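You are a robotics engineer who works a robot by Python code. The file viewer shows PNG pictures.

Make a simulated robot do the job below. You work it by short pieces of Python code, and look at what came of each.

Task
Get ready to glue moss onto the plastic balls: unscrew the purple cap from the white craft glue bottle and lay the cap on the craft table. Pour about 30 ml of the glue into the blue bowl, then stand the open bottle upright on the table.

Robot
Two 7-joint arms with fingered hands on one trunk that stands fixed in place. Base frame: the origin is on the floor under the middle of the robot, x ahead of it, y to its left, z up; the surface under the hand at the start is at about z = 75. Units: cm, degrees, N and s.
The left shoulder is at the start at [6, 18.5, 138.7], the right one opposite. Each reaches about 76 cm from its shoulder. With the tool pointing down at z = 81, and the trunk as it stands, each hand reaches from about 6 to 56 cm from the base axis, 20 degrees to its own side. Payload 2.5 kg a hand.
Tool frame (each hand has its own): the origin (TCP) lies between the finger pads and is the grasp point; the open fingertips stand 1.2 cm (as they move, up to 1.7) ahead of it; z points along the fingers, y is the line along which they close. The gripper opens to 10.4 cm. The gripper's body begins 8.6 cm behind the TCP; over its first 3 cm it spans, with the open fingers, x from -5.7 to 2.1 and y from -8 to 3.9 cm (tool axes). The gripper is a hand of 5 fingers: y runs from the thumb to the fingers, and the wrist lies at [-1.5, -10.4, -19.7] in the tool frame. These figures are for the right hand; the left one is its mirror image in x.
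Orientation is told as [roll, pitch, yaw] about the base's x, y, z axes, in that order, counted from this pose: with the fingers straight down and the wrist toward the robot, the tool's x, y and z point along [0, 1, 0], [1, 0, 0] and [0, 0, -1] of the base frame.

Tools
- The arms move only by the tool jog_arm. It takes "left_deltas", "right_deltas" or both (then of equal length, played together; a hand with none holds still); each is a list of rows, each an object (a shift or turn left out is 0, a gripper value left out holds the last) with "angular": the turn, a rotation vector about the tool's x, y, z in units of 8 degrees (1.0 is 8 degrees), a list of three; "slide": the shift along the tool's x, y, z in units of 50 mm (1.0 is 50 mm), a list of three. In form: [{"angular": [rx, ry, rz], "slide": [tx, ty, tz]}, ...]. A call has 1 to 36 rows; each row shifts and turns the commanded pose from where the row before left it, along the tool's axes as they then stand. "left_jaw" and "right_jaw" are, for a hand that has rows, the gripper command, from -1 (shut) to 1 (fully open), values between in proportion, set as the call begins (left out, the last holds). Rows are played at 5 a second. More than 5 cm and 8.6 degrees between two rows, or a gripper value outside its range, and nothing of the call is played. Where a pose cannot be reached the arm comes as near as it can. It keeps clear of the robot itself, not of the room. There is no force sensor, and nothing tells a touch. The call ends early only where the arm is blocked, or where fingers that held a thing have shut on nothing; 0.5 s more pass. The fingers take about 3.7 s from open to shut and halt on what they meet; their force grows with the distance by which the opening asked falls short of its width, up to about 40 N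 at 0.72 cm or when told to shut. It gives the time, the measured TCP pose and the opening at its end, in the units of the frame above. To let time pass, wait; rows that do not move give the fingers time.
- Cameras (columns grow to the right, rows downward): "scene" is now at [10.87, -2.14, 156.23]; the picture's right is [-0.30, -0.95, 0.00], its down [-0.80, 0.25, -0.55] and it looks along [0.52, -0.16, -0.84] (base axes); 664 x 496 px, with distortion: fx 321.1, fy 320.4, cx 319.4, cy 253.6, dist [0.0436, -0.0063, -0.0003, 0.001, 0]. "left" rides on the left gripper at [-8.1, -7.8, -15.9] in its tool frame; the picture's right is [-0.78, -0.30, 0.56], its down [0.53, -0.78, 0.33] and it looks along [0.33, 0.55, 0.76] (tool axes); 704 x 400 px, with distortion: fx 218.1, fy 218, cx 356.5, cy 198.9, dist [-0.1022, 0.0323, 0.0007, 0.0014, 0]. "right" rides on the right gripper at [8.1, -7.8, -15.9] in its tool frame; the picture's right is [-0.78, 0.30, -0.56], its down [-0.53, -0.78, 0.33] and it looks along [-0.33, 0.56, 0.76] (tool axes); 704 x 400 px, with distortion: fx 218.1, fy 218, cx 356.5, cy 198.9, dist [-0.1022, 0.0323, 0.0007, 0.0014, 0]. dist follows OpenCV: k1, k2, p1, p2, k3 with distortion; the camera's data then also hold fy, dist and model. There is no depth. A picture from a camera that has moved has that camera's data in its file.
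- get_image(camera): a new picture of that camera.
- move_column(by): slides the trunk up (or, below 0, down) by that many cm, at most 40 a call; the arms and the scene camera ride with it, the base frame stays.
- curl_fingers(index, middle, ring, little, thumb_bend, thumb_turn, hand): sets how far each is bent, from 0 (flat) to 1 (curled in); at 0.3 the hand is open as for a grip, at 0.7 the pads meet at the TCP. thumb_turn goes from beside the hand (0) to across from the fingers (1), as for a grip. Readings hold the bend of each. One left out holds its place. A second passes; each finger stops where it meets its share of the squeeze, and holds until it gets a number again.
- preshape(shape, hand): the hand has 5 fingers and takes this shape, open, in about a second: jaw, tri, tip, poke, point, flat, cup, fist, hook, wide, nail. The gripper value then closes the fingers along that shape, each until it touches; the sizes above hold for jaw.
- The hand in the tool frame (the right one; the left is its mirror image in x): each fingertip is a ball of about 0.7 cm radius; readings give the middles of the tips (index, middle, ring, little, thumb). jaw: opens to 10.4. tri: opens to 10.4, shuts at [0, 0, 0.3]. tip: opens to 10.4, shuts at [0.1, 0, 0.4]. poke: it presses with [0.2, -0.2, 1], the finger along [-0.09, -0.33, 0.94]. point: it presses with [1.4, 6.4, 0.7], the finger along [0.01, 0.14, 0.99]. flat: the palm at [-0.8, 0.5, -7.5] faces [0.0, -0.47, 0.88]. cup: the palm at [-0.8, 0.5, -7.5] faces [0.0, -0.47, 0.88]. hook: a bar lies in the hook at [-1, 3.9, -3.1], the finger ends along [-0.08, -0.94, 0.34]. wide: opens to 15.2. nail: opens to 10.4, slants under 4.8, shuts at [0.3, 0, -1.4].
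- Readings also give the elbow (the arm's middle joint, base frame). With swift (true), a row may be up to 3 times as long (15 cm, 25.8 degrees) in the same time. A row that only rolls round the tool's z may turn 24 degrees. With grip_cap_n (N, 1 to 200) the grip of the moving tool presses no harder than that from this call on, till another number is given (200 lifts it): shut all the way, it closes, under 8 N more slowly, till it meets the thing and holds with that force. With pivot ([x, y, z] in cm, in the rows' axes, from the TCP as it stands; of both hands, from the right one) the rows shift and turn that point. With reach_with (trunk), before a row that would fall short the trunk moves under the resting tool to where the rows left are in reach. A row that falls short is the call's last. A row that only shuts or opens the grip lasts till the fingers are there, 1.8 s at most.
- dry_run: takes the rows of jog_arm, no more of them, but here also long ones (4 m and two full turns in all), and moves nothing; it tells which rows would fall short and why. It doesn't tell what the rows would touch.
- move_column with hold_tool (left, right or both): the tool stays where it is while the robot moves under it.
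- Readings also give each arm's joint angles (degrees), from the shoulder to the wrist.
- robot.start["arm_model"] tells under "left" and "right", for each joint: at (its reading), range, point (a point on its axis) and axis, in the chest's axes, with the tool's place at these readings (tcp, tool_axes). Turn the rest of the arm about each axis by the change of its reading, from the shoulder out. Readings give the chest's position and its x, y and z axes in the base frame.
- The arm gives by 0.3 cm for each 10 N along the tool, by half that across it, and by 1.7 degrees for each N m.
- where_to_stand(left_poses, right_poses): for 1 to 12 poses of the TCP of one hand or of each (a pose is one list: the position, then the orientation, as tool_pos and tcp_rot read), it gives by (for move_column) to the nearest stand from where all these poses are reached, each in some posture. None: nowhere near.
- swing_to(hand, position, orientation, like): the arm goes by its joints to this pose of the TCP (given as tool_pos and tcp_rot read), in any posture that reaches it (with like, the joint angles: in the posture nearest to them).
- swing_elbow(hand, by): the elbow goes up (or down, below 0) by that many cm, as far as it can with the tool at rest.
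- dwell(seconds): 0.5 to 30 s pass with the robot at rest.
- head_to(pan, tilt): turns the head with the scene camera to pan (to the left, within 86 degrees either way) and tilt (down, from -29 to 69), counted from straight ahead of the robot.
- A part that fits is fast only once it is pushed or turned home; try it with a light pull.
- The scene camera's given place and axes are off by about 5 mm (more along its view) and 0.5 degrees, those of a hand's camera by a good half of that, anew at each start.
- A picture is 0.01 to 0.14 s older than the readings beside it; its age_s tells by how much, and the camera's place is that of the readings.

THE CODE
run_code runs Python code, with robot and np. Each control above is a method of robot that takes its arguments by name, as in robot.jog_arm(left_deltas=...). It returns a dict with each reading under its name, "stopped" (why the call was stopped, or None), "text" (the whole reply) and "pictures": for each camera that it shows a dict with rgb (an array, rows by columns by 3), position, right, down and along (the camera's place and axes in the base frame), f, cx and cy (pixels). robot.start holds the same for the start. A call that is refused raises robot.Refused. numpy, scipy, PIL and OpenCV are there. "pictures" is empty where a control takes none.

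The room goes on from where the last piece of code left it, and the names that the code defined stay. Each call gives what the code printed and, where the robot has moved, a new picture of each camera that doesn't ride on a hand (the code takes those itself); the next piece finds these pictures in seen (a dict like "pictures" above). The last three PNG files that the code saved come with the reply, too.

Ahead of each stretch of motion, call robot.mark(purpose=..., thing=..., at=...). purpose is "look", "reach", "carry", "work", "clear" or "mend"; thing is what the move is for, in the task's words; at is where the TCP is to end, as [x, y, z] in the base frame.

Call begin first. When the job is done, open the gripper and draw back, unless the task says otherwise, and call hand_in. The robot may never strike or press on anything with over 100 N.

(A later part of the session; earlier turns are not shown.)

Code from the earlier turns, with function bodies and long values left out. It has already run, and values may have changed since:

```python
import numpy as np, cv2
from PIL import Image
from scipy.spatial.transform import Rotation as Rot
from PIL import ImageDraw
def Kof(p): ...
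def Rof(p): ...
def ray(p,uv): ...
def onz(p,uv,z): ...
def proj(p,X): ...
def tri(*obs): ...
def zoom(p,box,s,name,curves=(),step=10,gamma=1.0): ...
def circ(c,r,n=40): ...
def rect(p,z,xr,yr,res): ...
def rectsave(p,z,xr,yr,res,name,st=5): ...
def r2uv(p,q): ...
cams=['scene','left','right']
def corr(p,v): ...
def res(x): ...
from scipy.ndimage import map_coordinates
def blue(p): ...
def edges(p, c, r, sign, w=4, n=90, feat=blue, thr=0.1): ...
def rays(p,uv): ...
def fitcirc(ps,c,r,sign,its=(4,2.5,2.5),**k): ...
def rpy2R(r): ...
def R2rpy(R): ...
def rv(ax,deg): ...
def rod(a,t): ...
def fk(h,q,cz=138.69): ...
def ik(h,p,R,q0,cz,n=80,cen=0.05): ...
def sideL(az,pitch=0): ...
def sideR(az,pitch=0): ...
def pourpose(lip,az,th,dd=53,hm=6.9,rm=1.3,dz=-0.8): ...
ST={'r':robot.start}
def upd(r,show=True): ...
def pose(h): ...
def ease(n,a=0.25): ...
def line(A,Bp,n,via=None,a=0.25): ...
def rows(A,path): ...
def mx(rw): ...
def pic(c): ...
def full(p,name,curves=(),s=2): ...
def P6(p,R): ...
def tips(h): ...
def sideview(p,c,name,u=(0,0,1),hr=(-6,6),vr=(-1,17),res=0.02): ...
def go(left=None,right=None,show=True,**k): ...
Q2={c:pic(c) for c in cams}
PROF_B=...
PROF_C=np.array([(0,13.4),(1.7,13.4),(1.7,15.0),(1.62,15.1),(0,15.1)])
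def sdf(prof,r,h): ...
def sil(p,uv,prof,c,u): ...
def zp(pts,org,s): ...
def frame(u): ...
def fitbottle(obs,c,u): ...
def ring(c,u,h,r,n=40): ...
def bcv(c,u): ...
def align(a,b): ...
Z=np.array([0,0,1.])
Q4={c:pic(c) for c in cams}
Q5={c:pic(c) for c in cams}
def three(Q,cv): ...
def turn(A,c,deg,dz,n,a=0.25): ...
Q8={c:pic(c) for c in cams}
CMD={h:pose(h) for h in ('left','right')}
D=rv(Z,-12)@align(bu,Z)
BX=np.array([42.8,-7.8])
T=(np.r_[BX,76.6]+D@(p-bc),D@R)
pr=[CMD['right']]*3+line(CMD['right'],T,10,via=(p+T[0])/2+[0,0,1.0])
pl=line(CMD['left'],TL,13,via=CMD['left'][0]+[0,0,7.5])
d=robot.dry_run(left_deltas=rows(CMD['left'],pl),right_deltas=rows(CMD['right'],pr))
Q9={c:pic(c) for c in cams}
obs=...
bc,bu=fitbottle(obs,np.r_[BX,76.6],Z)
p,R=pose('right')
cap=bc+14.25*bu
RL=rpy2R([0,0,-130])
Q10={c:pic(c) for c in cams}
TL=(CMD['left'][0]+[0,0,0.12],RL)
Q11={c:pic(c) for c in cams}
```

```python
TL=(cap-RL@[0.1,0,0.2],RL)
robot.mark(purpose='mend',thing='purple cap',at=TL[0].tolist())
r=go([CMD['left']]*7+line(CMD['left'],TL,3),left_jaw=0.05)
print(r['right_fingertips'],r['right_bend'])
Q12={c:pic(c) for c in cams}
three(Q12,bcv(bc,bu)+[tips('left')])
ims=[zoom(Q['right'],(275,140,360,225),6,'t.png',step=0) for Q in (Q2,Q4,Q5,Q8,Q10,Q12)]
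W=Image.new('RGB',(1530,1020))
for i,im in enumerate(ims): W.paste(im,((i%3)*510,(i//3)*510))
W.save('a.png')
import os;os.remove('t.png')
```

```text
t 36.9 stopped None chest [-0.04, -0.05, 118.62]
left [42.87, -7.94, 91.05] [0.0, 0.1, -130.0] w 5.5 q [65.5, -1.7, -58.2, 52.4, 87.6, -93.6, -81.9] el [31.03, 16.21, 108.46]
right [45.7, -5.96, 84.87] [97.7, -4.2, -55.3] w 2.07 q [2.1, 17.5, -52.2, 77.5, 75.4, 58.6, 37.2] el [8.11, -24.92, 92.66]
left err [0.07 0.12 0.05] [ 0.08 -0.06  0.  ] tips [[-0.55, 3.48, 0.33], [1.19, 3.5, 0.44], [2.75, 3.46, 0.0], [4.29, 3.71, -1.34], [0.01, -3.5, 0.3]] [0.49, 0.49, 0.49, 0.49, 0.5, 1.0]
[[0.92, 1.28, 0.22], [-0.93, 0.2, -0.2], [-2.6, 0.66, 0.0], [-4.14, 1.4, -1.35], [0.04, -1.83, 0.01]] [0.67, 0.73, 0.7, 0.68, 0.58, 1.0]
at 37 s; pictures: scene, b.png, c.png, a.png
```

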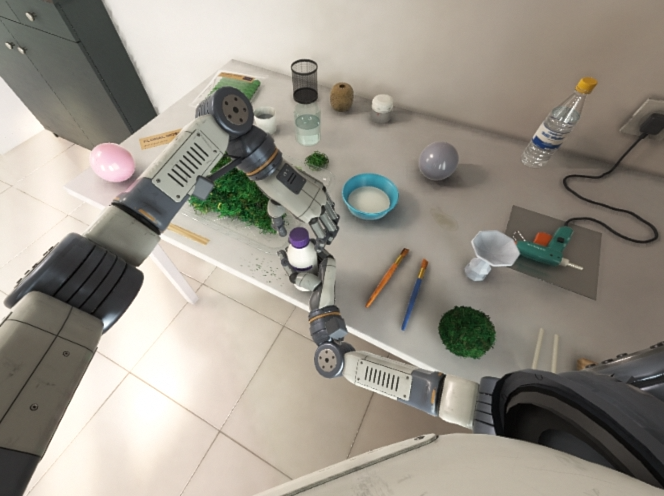

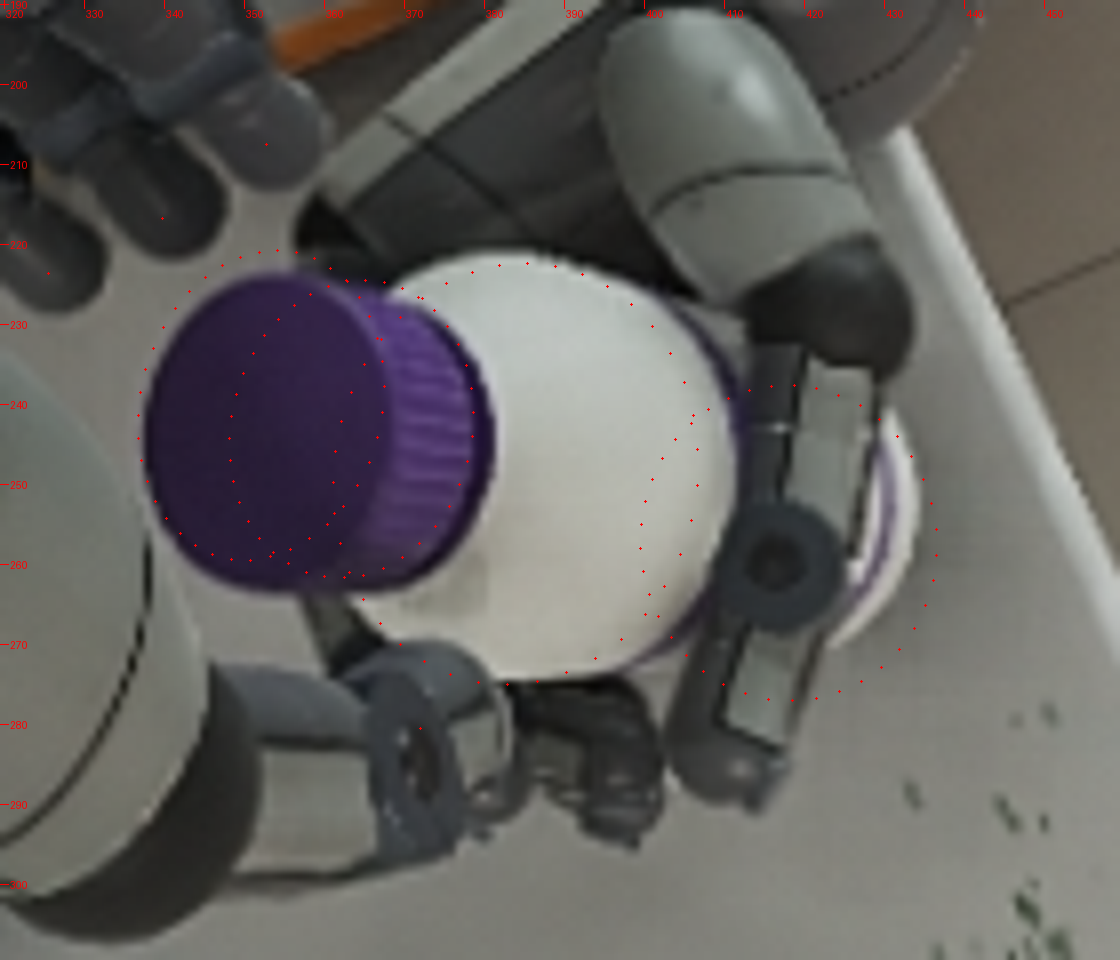

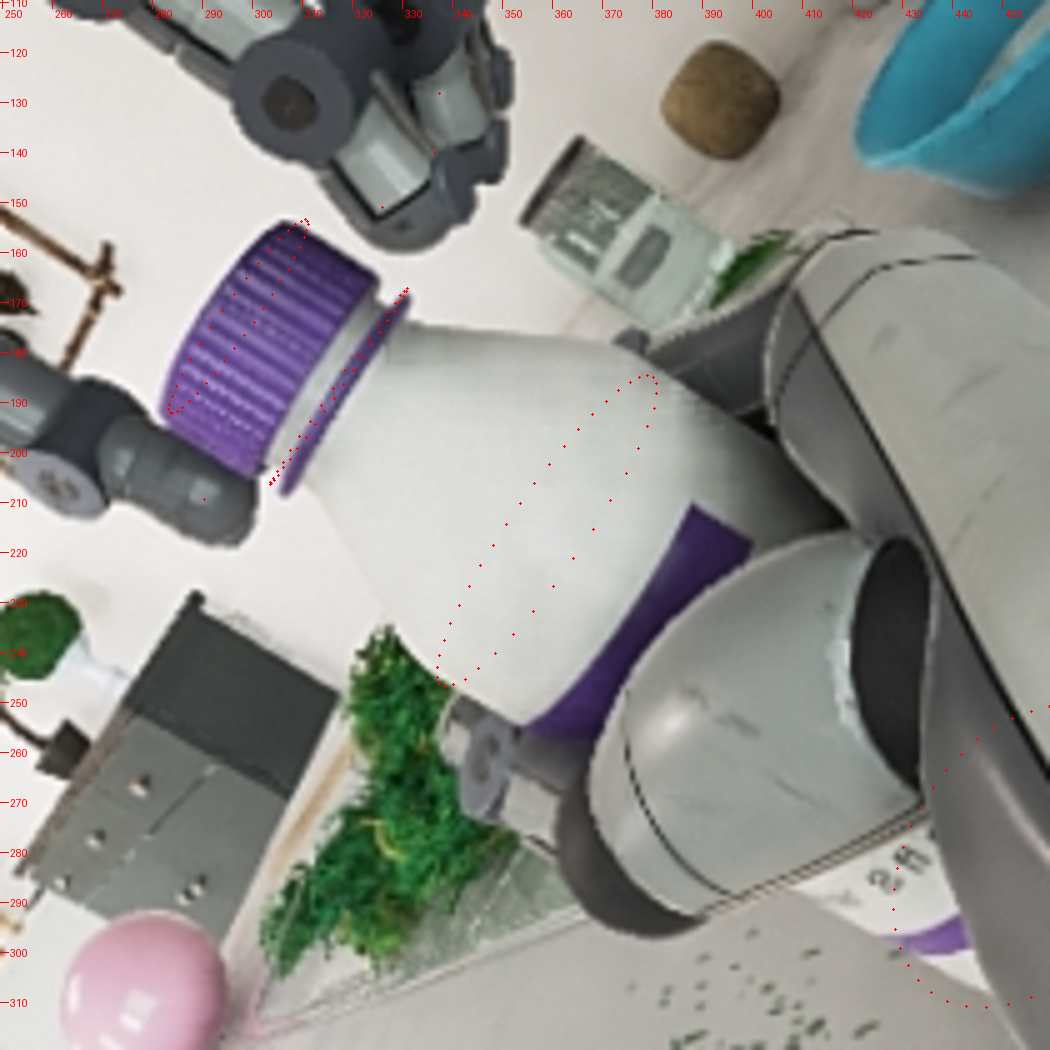

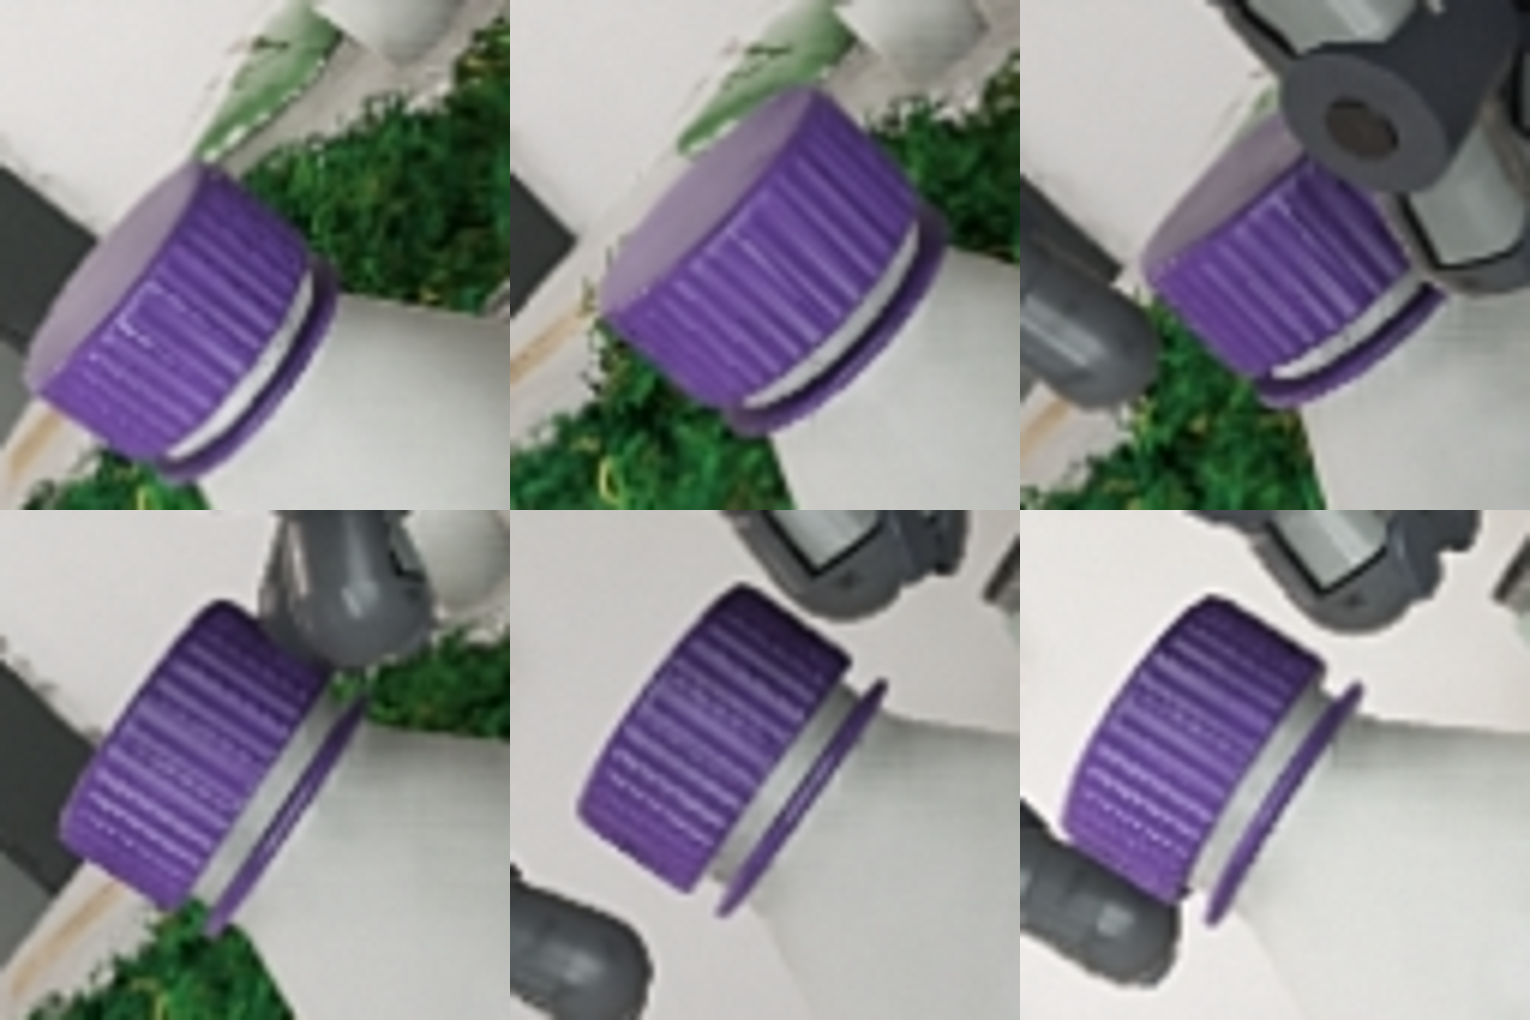

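```python
def purp(p):
    a=p['rgb'].astype(float); return (a[...,2]-a[...,1])/(a[...,2]+a[...,1]+10)
def prof1(p,a,b,ch):
    a=np.array(a,float);b=np.array(b,float);d=(b-a)/np.linalg.norm(b-a);n=np.array([-d[1],d[0]])
    s=np.arange(-6,np.linalg.norm(b-a)+6,.1)
    return s,np.mean([map_coordinates(ch,[(a+k*n+s[:,None]*d)[:,1],(a+k*n+s[:,None]*d)[:,0]],order=3) for k in np.arange(-4,4.1,.5)],0)
W=Image.new('RGB',(1400,1200),'white');dr=ImageDraw.Draw(W)
for i,(Q,a,b) in enumerate([(Q2,(140,290),(272,405)),(Q4,(222,218),(368,368)),(Q8,(130,205),(297,312)),(Q10,(135,180),(300,293)),(Q12,(95,190),(270,295))]):
    p=Q['right'];A_,B_=zp([a,b],(275,140),6)
    for k,col in ((1,'green'),(2,'blue')):
        s,v=prof1(p,A_,B_,p['rgb'][...,k].astype(float))
        dr.line([(30*(x+6),240*i+235-y*.9) for x,y in zip(s,v)],fill=col)
        if k==1:
            g=np.gradient(v,s); from scipy.signal import find_peaks
            pk,_=find_peaks(abs(g),height=12);print(i,[(round(s[j],1),int(g[j])) for j in pk])
W.save('a.png')
```

```text
0 [(np.float64(-1.6), -51), (np.float64(-0.2), 38), (np.float64(1.2), -21), (np.float64(22.8), 86), (np.float64(26.1), -123), (np.float64(27.9), 52), (np.float64(30.1), 97)]
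1 [(np.float64(-1.2), -43), (np.float64(0.3), 43), (np.float64(1.8), -26), (np.float64(25.7), 80), (np.float64(28.9), -108), (np.float64(31.0), 53), (np.float64(32.1), -14), (np.float64(33.4), 113)]
2 [(np.float64(-1.2), -122), (np.float64(0.2), 37), (np.float64(22.7), 14), (np.float64(24.6), 59), (np.float64(29.4), -111), (np.float64(30.8), 61), (np.float64(31.9), -42), (np.float64(33.1), 110)]
3 [(np.float64(-0.3), -118), (np.float64(1.0), 37), (np.float64(2.1), -17), (np.float64(25.2), 76), (np.float64(30.1), -107), (np.float64(31.3), 47), (np.float64(32.4), -48), (np.float64(33.7), 104)]
4 [(np.float64(-0.2), -125), (np.float64(1.3), 21), (np.float64(2.6), -14), (np.float64(25.1), 72), (np.float64(29.9), -89), (np.float64(32.2), -41), (np.float64(33.6), 121)]
at 37 s; pictures: a.png
```

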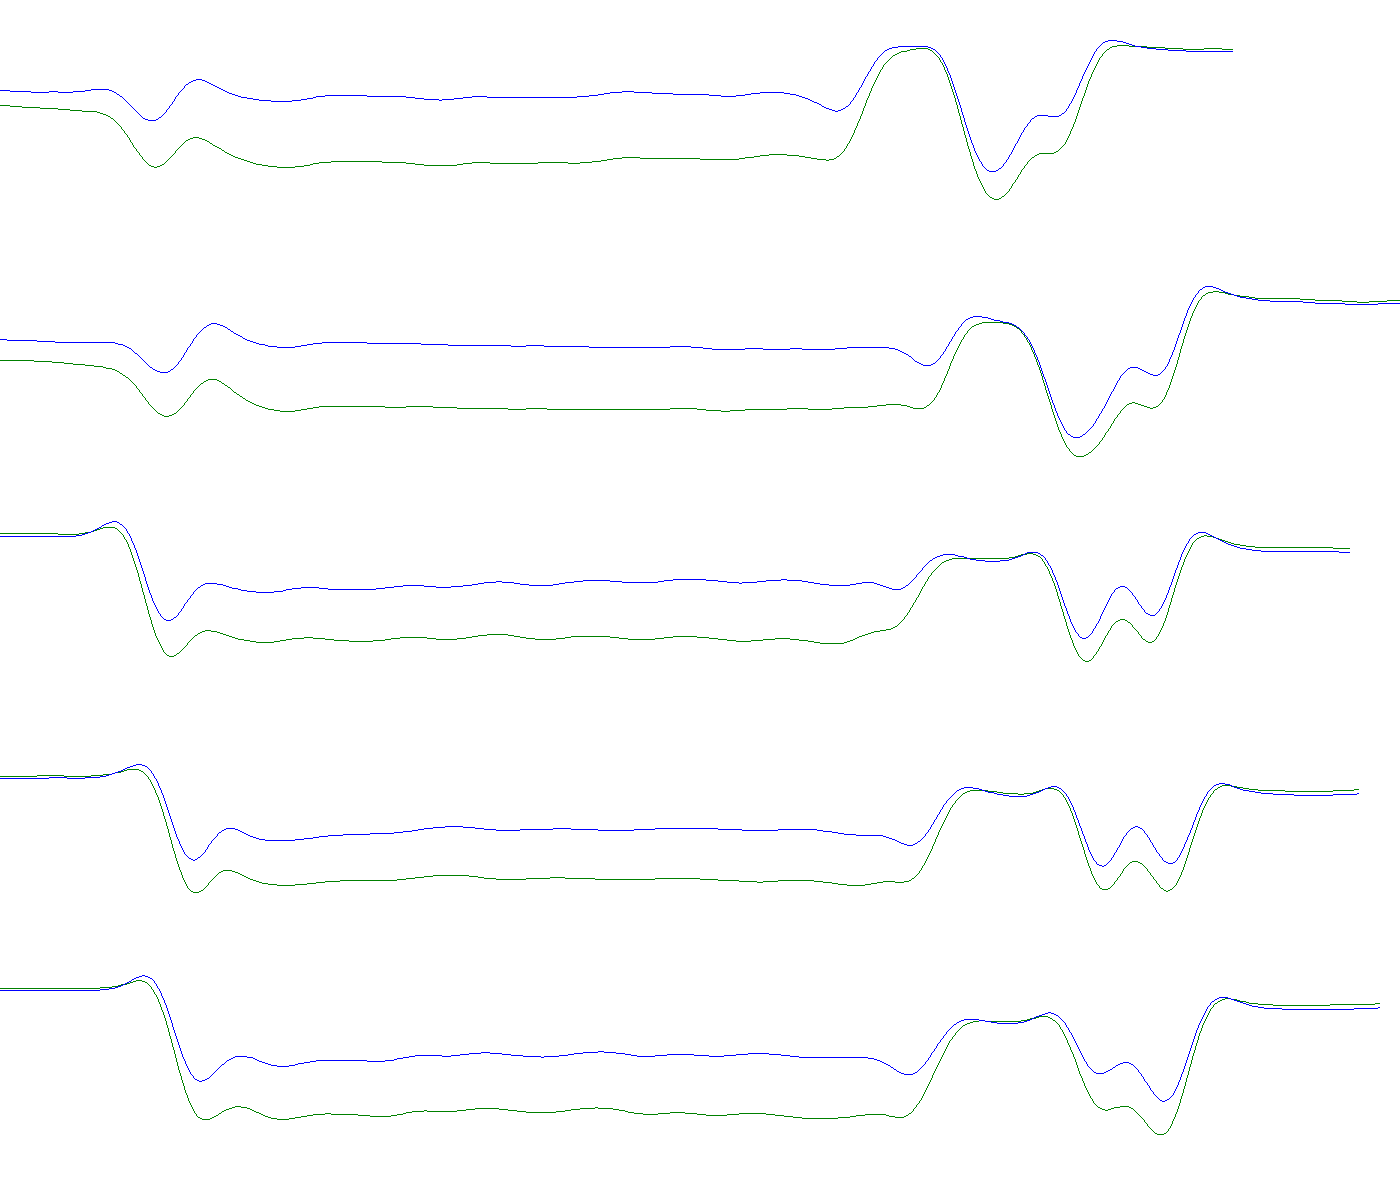

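```python
obs=[(Q12['right'],zp([(159,410),(180,345),(228,273),(288,219),(335,245),(372,270),(195,440),(240,468)],(250,110),5),PROF_C),
(Q12['right'],zp([(335,520),(375,595),(420,660),(470,329),(600,341),(690,378),(775,438),(800,888),(880,942),(970,990)],(250,110),5),PROF_B),
(Q12['left'],zp([(143,430),(180,330),(280,270),(180,535),(260,586),(350,593),(360,284)],(320,190),8),PROF_C),
(Q12['left'],zp([(520,249),(600,268),(440,262),(520,679),(590,676),(860,628),(918,515),(900,435)],(320,190),8),PROF_B)]
bc,bu=fitbottle(obs,bc,bu)
p,R=pose('right');print(bc,bu.round(3).tolist(),np.degrees(np.arccos(bu[2])),'in tool',R.T@(bc+8*bu-p),(R.T@bu).round(3).tolist(),'captop',bc+15.1*bu)
for o in obs: print(sil(*o,bc,bu))
p,R=pose('left');print('cap in left tool',R.T@(bc+14.25*bu-p),R.T@bu)
three(Q12,bcv(bc,bu))
```

```text
fit rms 0.07
[41.78 -8.21 76.73] [0.086, 0.013, 0.996] 5.01402580927331 in tool [ 0.35 -0.09 -3.86] [0.971, 0.111, 0.21] captop [43.09 -8.01 91.77]
[0.07 0.07 0.05 0.09 0.07 0.05 0.03 0.02]
[-0.13 -0.03  0.   -0.06  0.03  0.17  0.12 -0.03  0.07  0.04]
[-0.07 -0.11 -0.03 -0.1   0.04  0.1   0.04]
[ 0.03  0.07 -0.04  0.05  0.07  0.01  0.01 -0.03]
cap in left tool [ 0.16 -0.03  0.13] [ 0.06 -0.07 -1.  ]
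at 37 s; pictures: a.png, b.png, c.png
```

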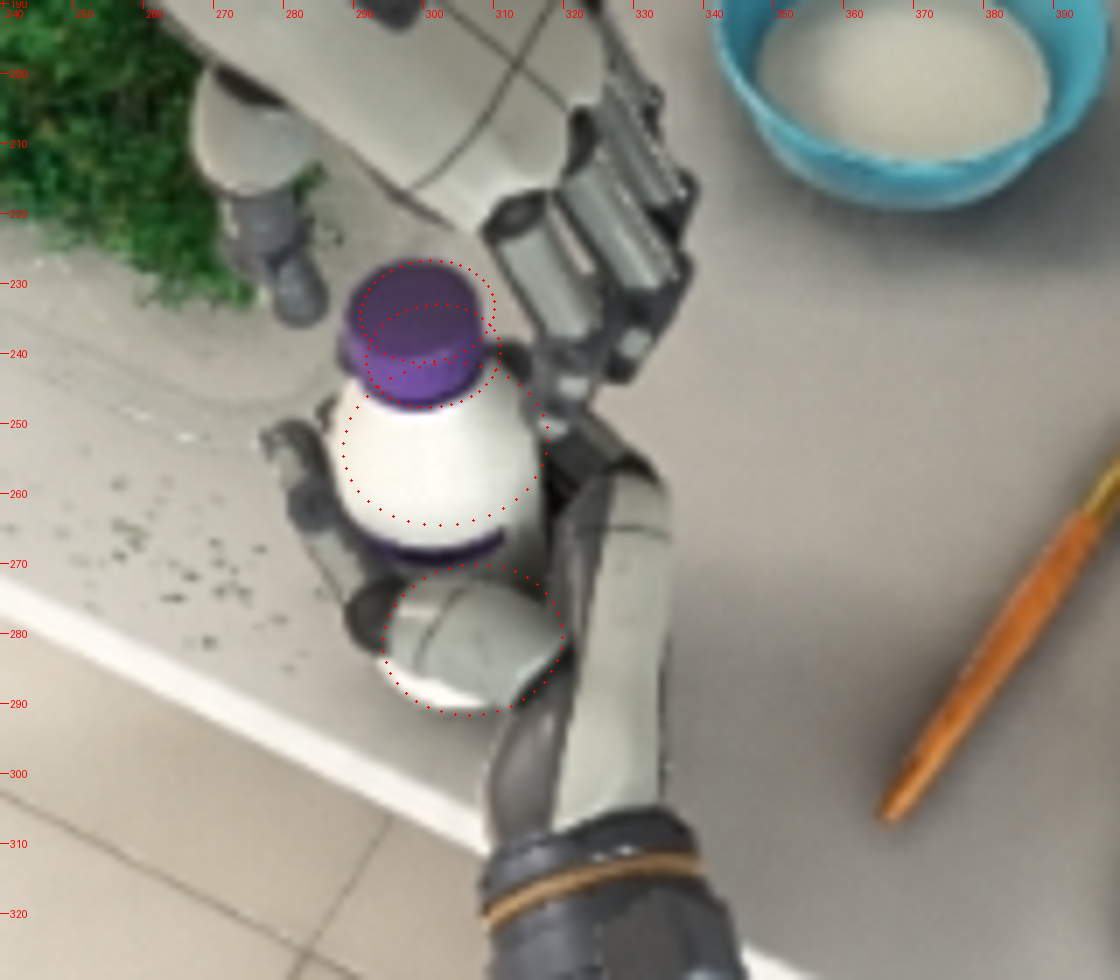

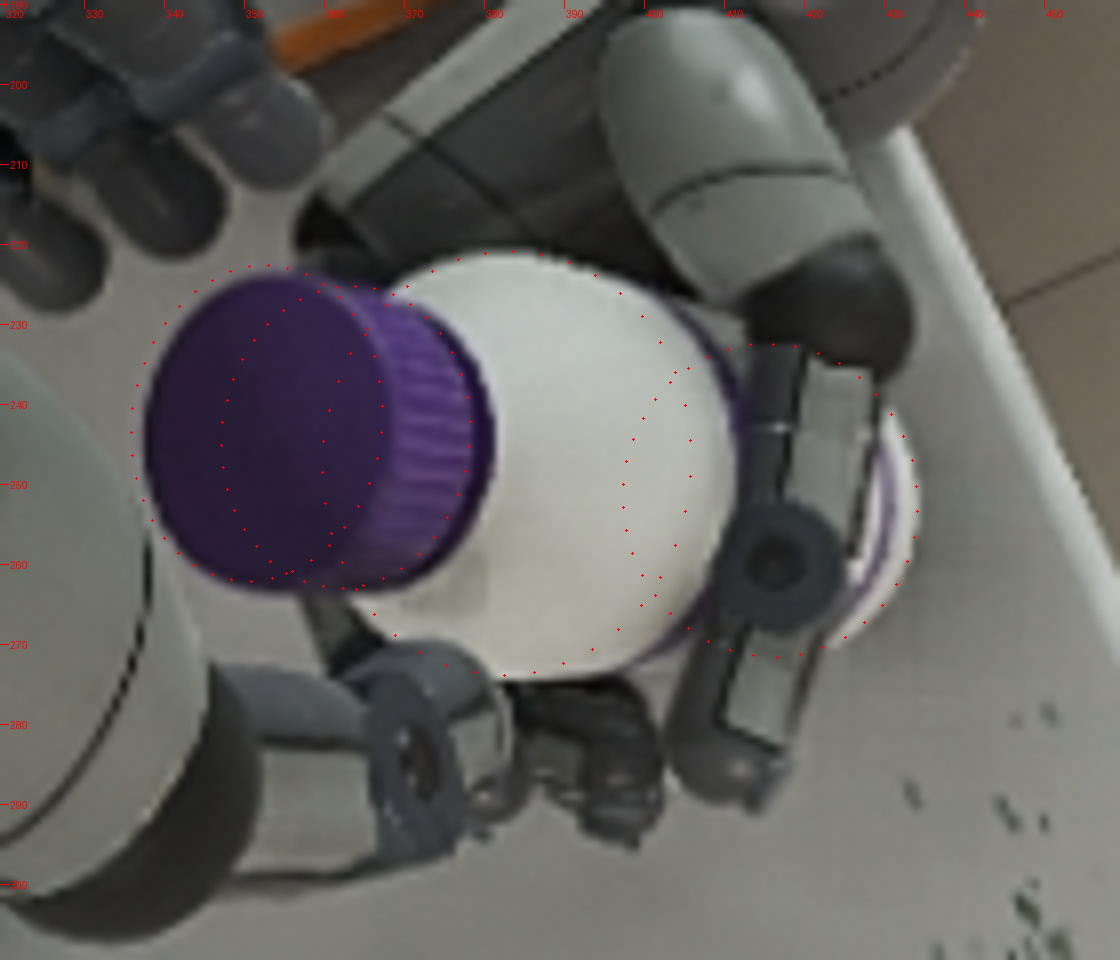

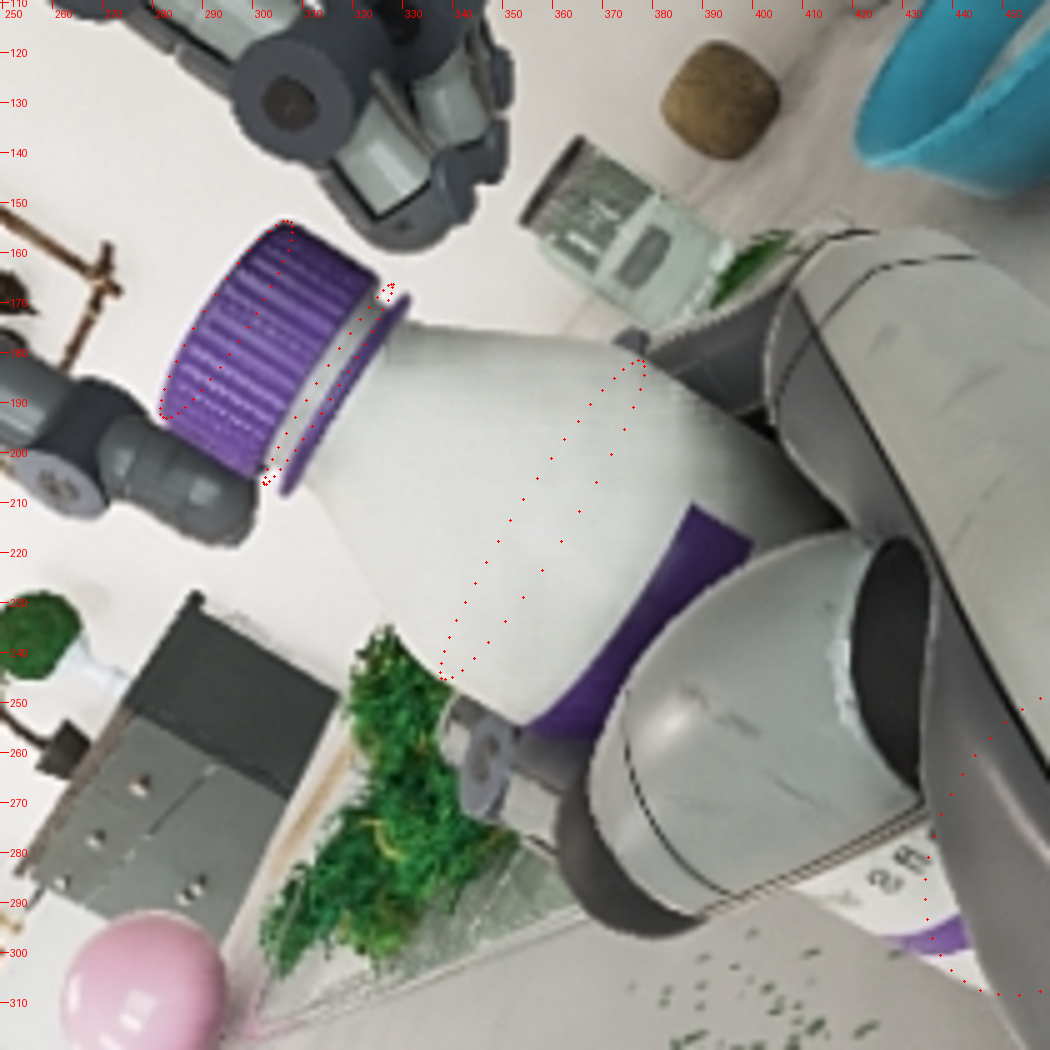

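```python
cap=bc+14.3*bu+[0.02,0.08,0]
RL2=align(Z,bu)@RL
TL=(cap-RL2@[0.15,0,0.25]-[.04,.06,0],RL2)
robot.mark(purpose='reach',thing='purple cap',at=TL[0].tolist())
r=go(line(CMD['left'],TL,3)+[TL]*5,left_jaw=-0.63)
Q13={c:pic(c) for c in cams}
three(Q13,[tips('left')])
```

```text
t 39.1 stopped None chest [-0.04, -0.05, 118.61]
left [42.76, -7.79, 91.27] [-3.2, -3.8, -130.4] w 2.32 q [69.1, -4.1, -61.6, 42.0, 95.0, -95.0, -86.7] el [31.28, 14.73, 109.89]
right [45.75, -5.87, 84.78] [97.5, -3.9, -55.0] w 2.06 q [2.2, 17.7, -52.2, 77.7, 75.7, 58.2, 37.0] el [8.14, -25.26, 92.79]
left err [-0.14  0.11  0.04] [-0.11 -0.07 -0.5 ] tips [[-0.79, 1.78, 0.34], [1.05, 2.15, 0.47], [2.77, 1.39, 0.02], [4.24, 1.47, -1.26], [-0.04, -1.95, 0.18]] [0.62, 0.59, 0.65, 0.66, 0.59, 1.0]
at 39 s; pictures: scene, a.png, b.png, c.png
```

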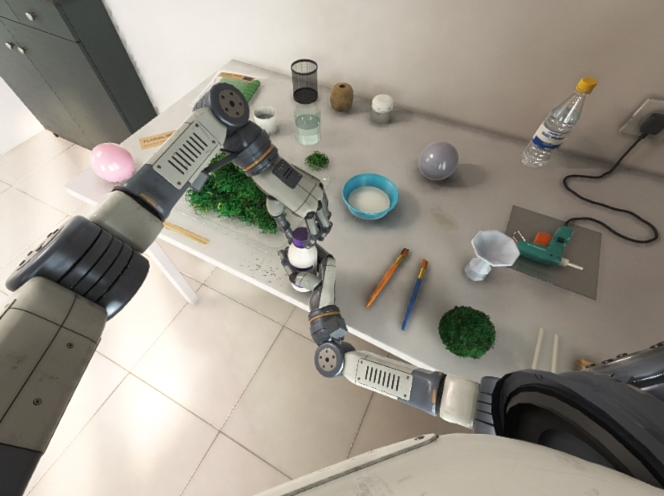

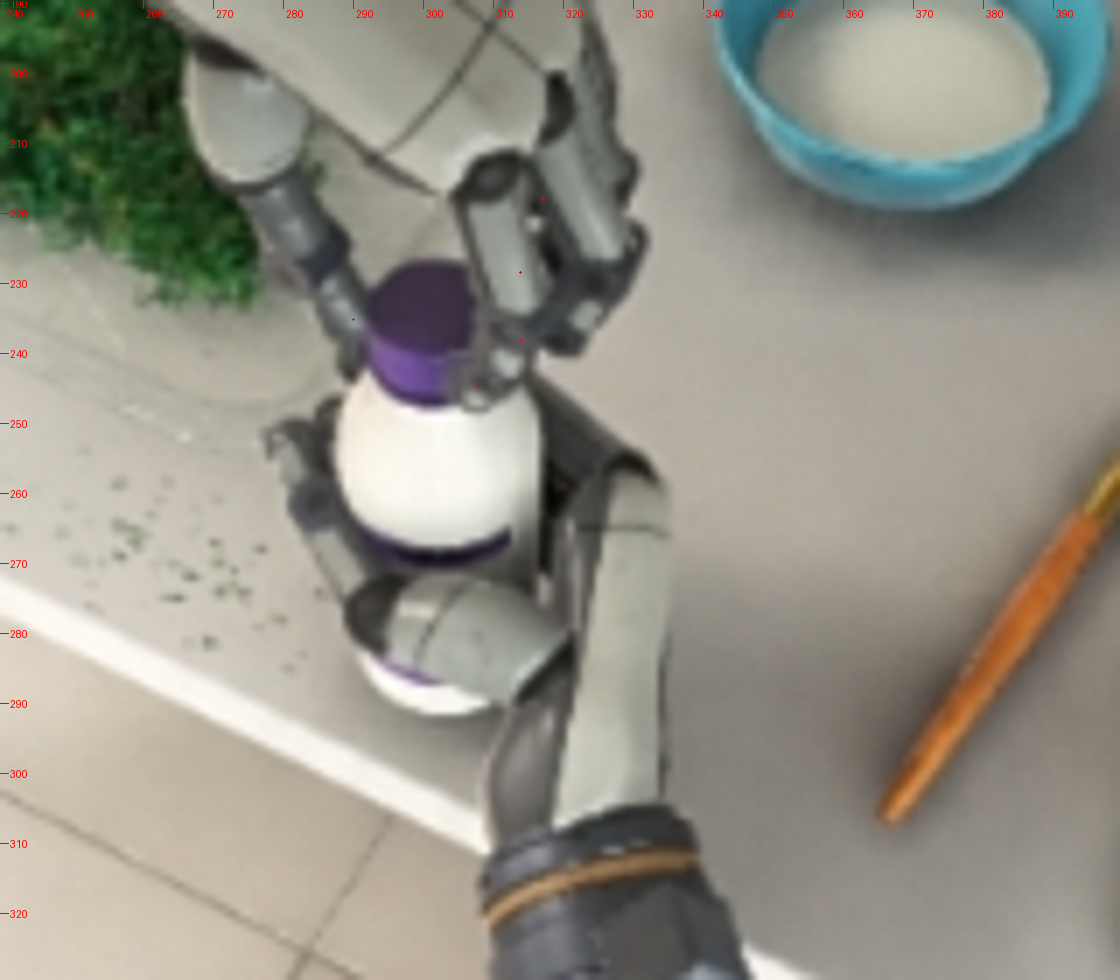

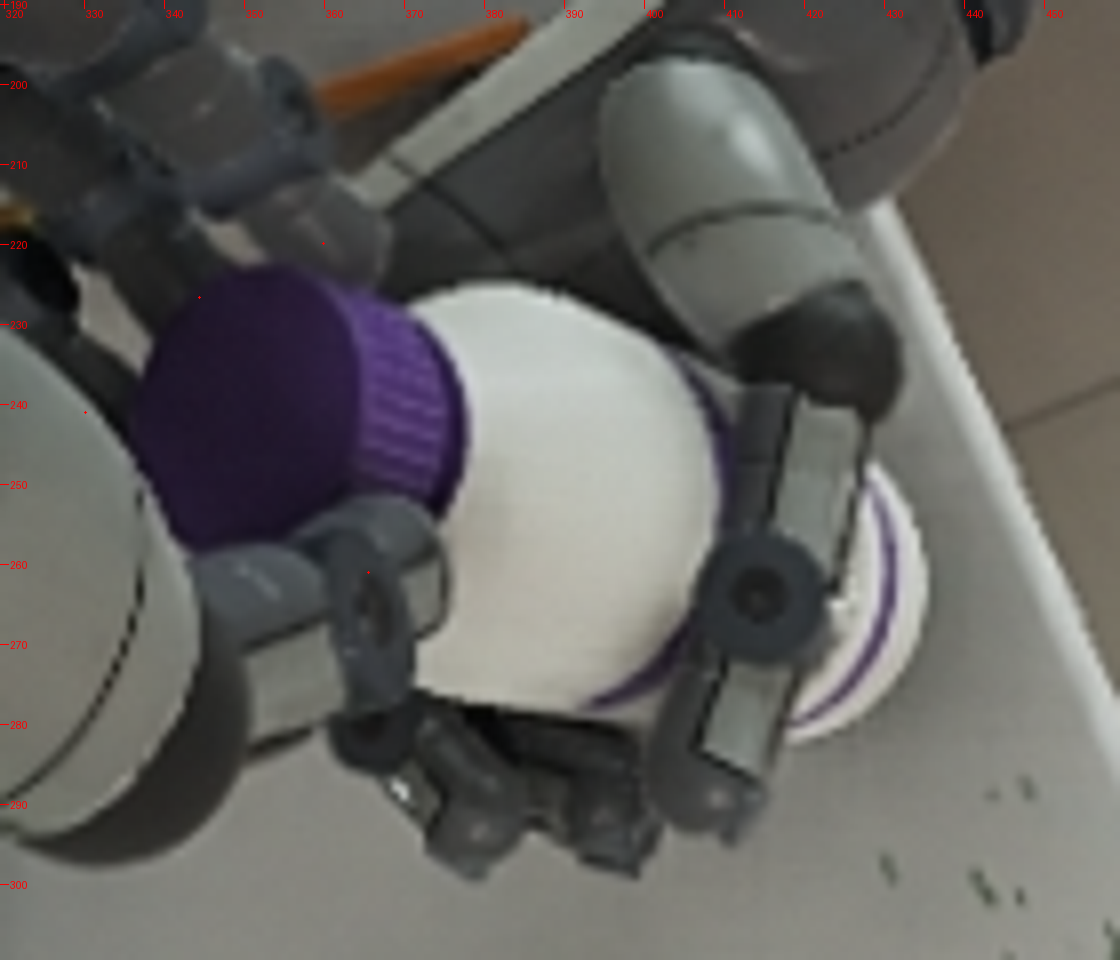

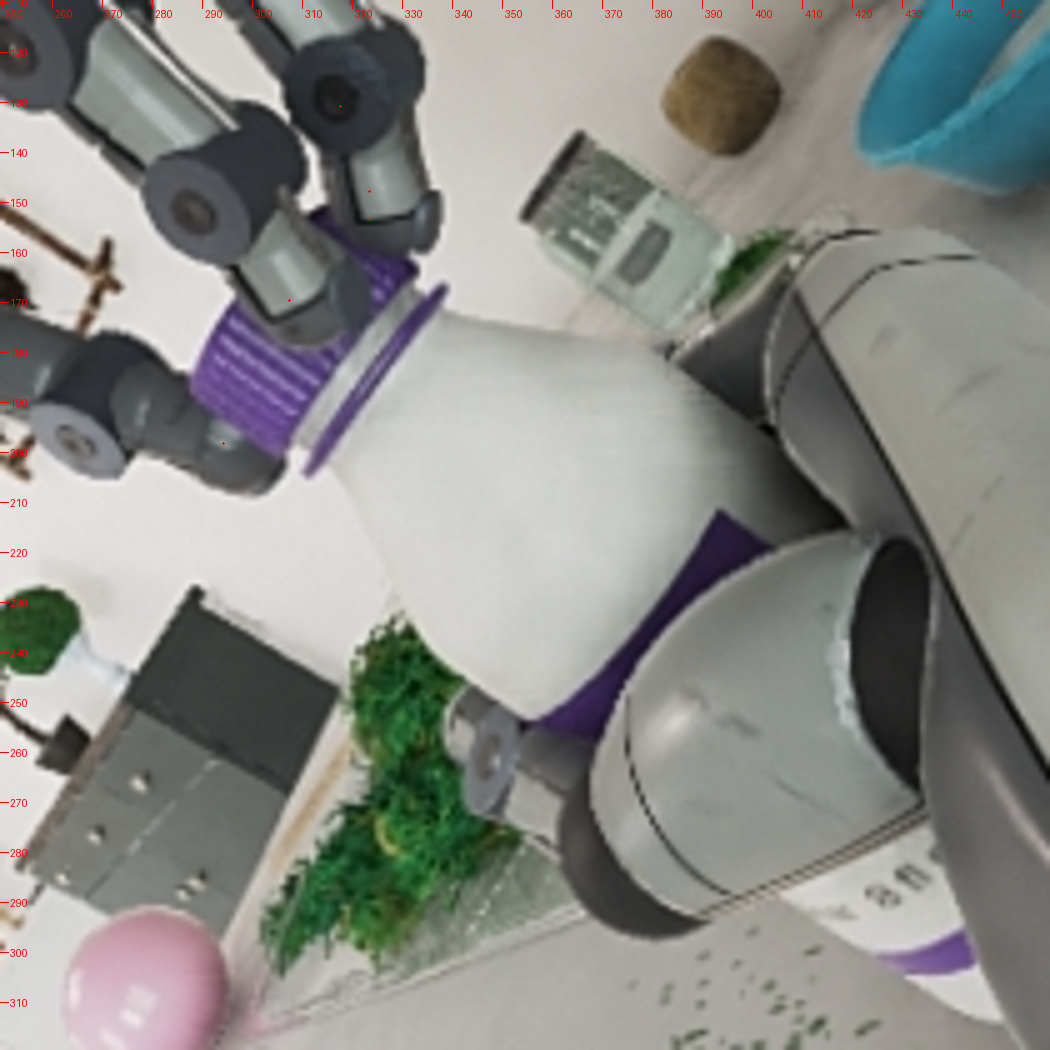

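```python
def turn2(A,ct,deg,dz,n,a=0.25,shift=(0,0,0),ax=None):
    out=[]; c=A[0]+A[1]@np.array(ct,float); ax=-A[1][:,2] if ax is None else ax
    for s in ease(n,a):
        D=rv(ax,deg*s); out.append((c+D@(A[0]-c)+ax*dz*s+np.array(shift)*s,D@A[1]))
    return out
def rerr():
    p,R=pose('right');print('right err',p-CMD['right'][0],np.degrees(Rot.from_matrix(R@CMD['right'][1].T).as_rotvec()),ST['r']['right_fingertips'])
rerr()
robot.mark(purpose='work',thing='purple cap',at=CMD['left'][0].tolist())
r=go(turn2(CMD['left'],(0.3,0.1,0),45,.03,7));rerr()
Q14={c:pic(c) for c in cams}
three(Q14,[tips('left')])
```

```text
right err [ 0.08 -0.02 -0.06] [0.45 0.32 0.29] [[0.29, 1.38, 0.23], [-1.02, 0.08, -0.23], [-2.67, 0.39, -0.28], [-4.35, 1.07, -1.44], [-0.01, -1.66, 0.02]]
t 41.0 stopped None chest [0.1, -0.01, 118.57]
left [42.35, -8.37, 91.49] [-5.1, -0.6, -85.7] w 1.38 q [63.7, 15.3, -68.4, 82.0, 83.7, -67.5, -26.9] el [30.01, 23.65, 107.71]
right [45.9, -5.63, 84.62] [96.6, -3.8, -54.7] w 1.96 q [2.3, 17.5, -52.0, 78.0, 76.4, 57.1, 35.9] el [8.66, -25.27, 92.59]
left err [-0.42 -0.27  0.21] [-0.3   0.07 -0.71] tips [[-0.62, 0.93, 0.3], [1.06, 1.49, 0.43], [2.65, 1.09, -0.01], [4.38, 1.05, -1.18], [-0.79, -0.74, -0.03]] [0.7, 0.64, 0.67, 0.7, 0.65, 0.98]
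right err [ 0.23  0.22 -0.22] [0.02 1.12 0.52] [[0.93, 1.47, 0.21], [-1.02, 0.08, -0.23], [-2.71, 0.66, -0.09], [-4.03, 1.22, -1.45], [-0.01, -1.68, 0.01]]
at 41 s; pictures: scene, a.png, b.png, c.png
```

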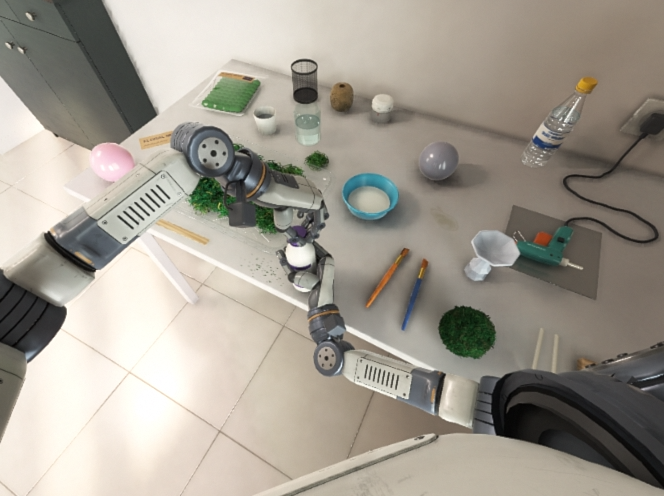

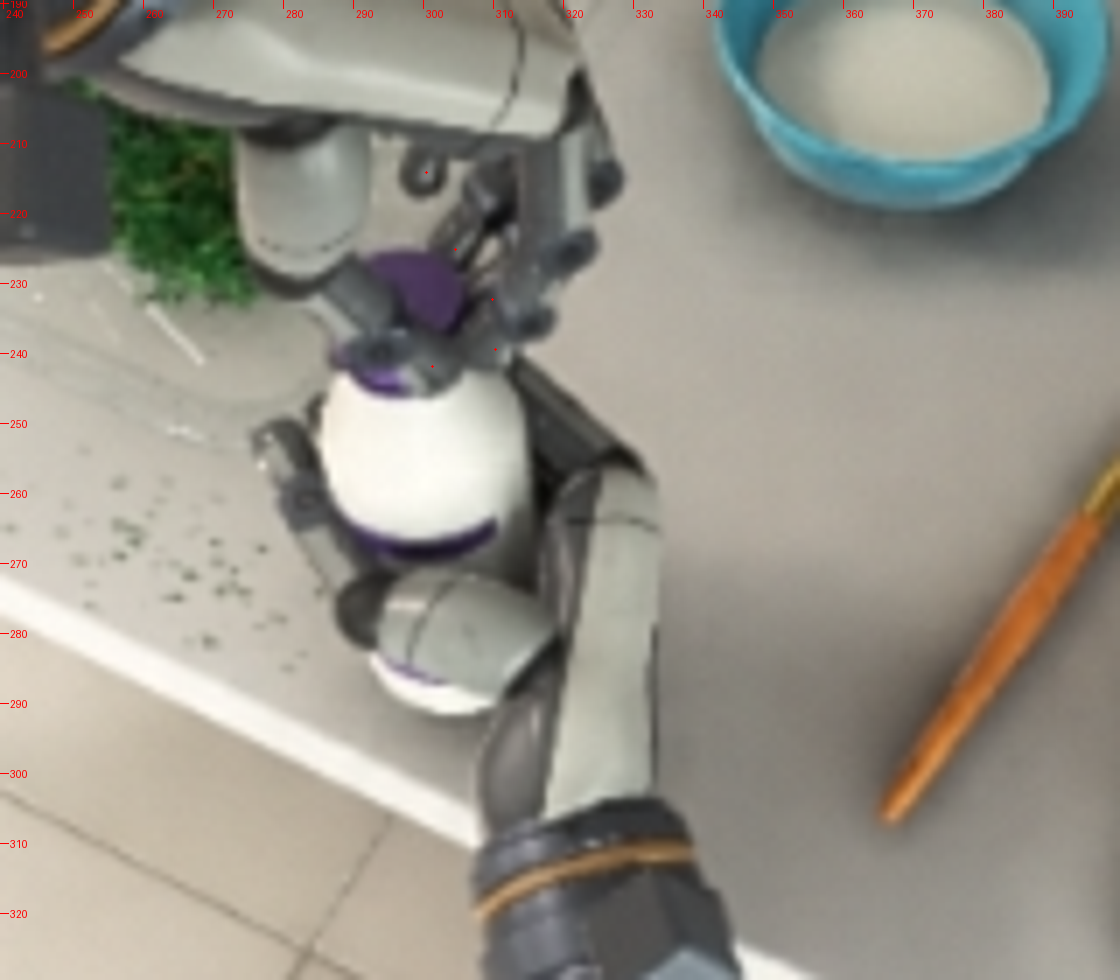

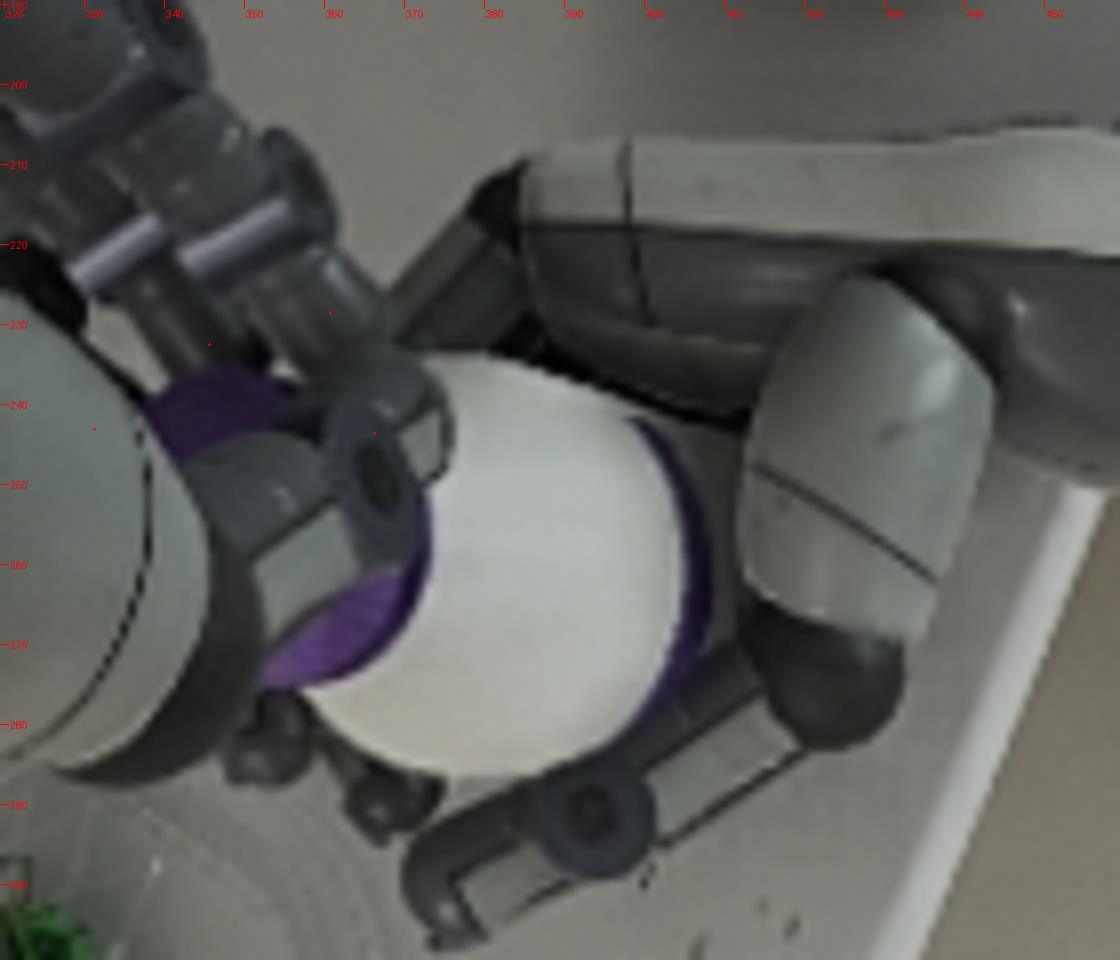

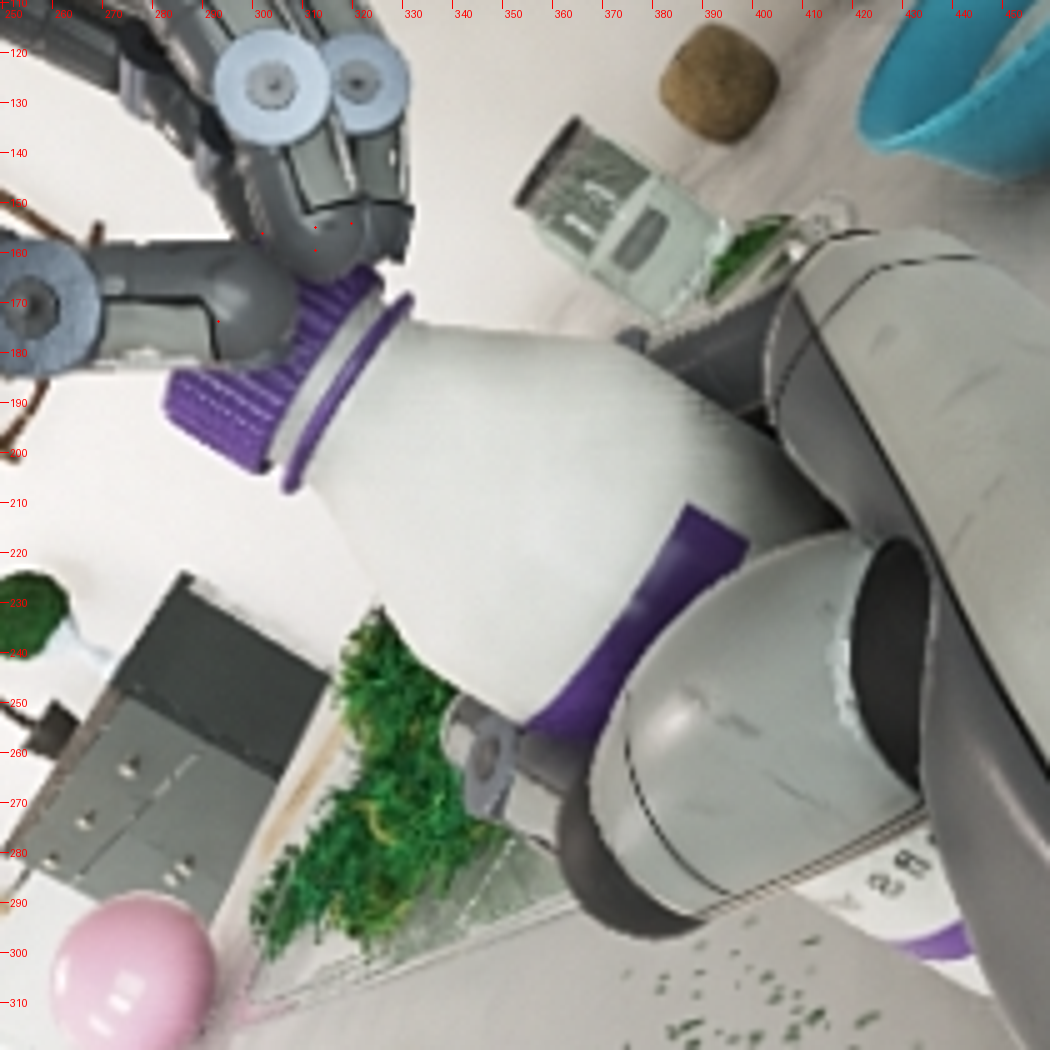

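```python
def capstrip(p,a,b,s=14):
    # a,b: the two ends of the neck ring in the picture
    a,b=zp([a,b],(250,110),5); c=(a+b)/2; e=(b-a)/2; n=np.array([e[1],-e[0]])
    us=np.linspace(-1.15,1.15,720); vs=np.linspace(1.4,-.25,500)
    G=c+us[None,:,None]*e+vs[:,None,None]*n
    return cv2.remap(p['rgb'],G[...,0].astype(np.float32),G[...,1].astype(np.float32),cv2.INTER_CUBIC)
L_=[(Q8,(298,505),(431,307)),(Q10,(298,490),(440,291)),(Q11,(295,500),(422,301)),(Q12,(281,497),(410,293)),(Q13,(305,476),(448,284)),(Q14,(286,494),(412,292))]
st=[capstrip(Q['right'],a,b) for Q,a,b in L_]
Image.fromarray(np.vstack([np.hstack(st[i:i+2]) for i in (0,2,4)])).save('a.png')
Image.fromarray(cv2.resize(np.vstack([np.repeat(np.clip((s[200:300].mean(0,keepdims=True)-50)*2,0,255),100,0) for s in st]).astype(np.uint8),None,fx=2,fy=1)).save('b.png')
```

```text
at 41 s; pictures: a.png, b.png
```

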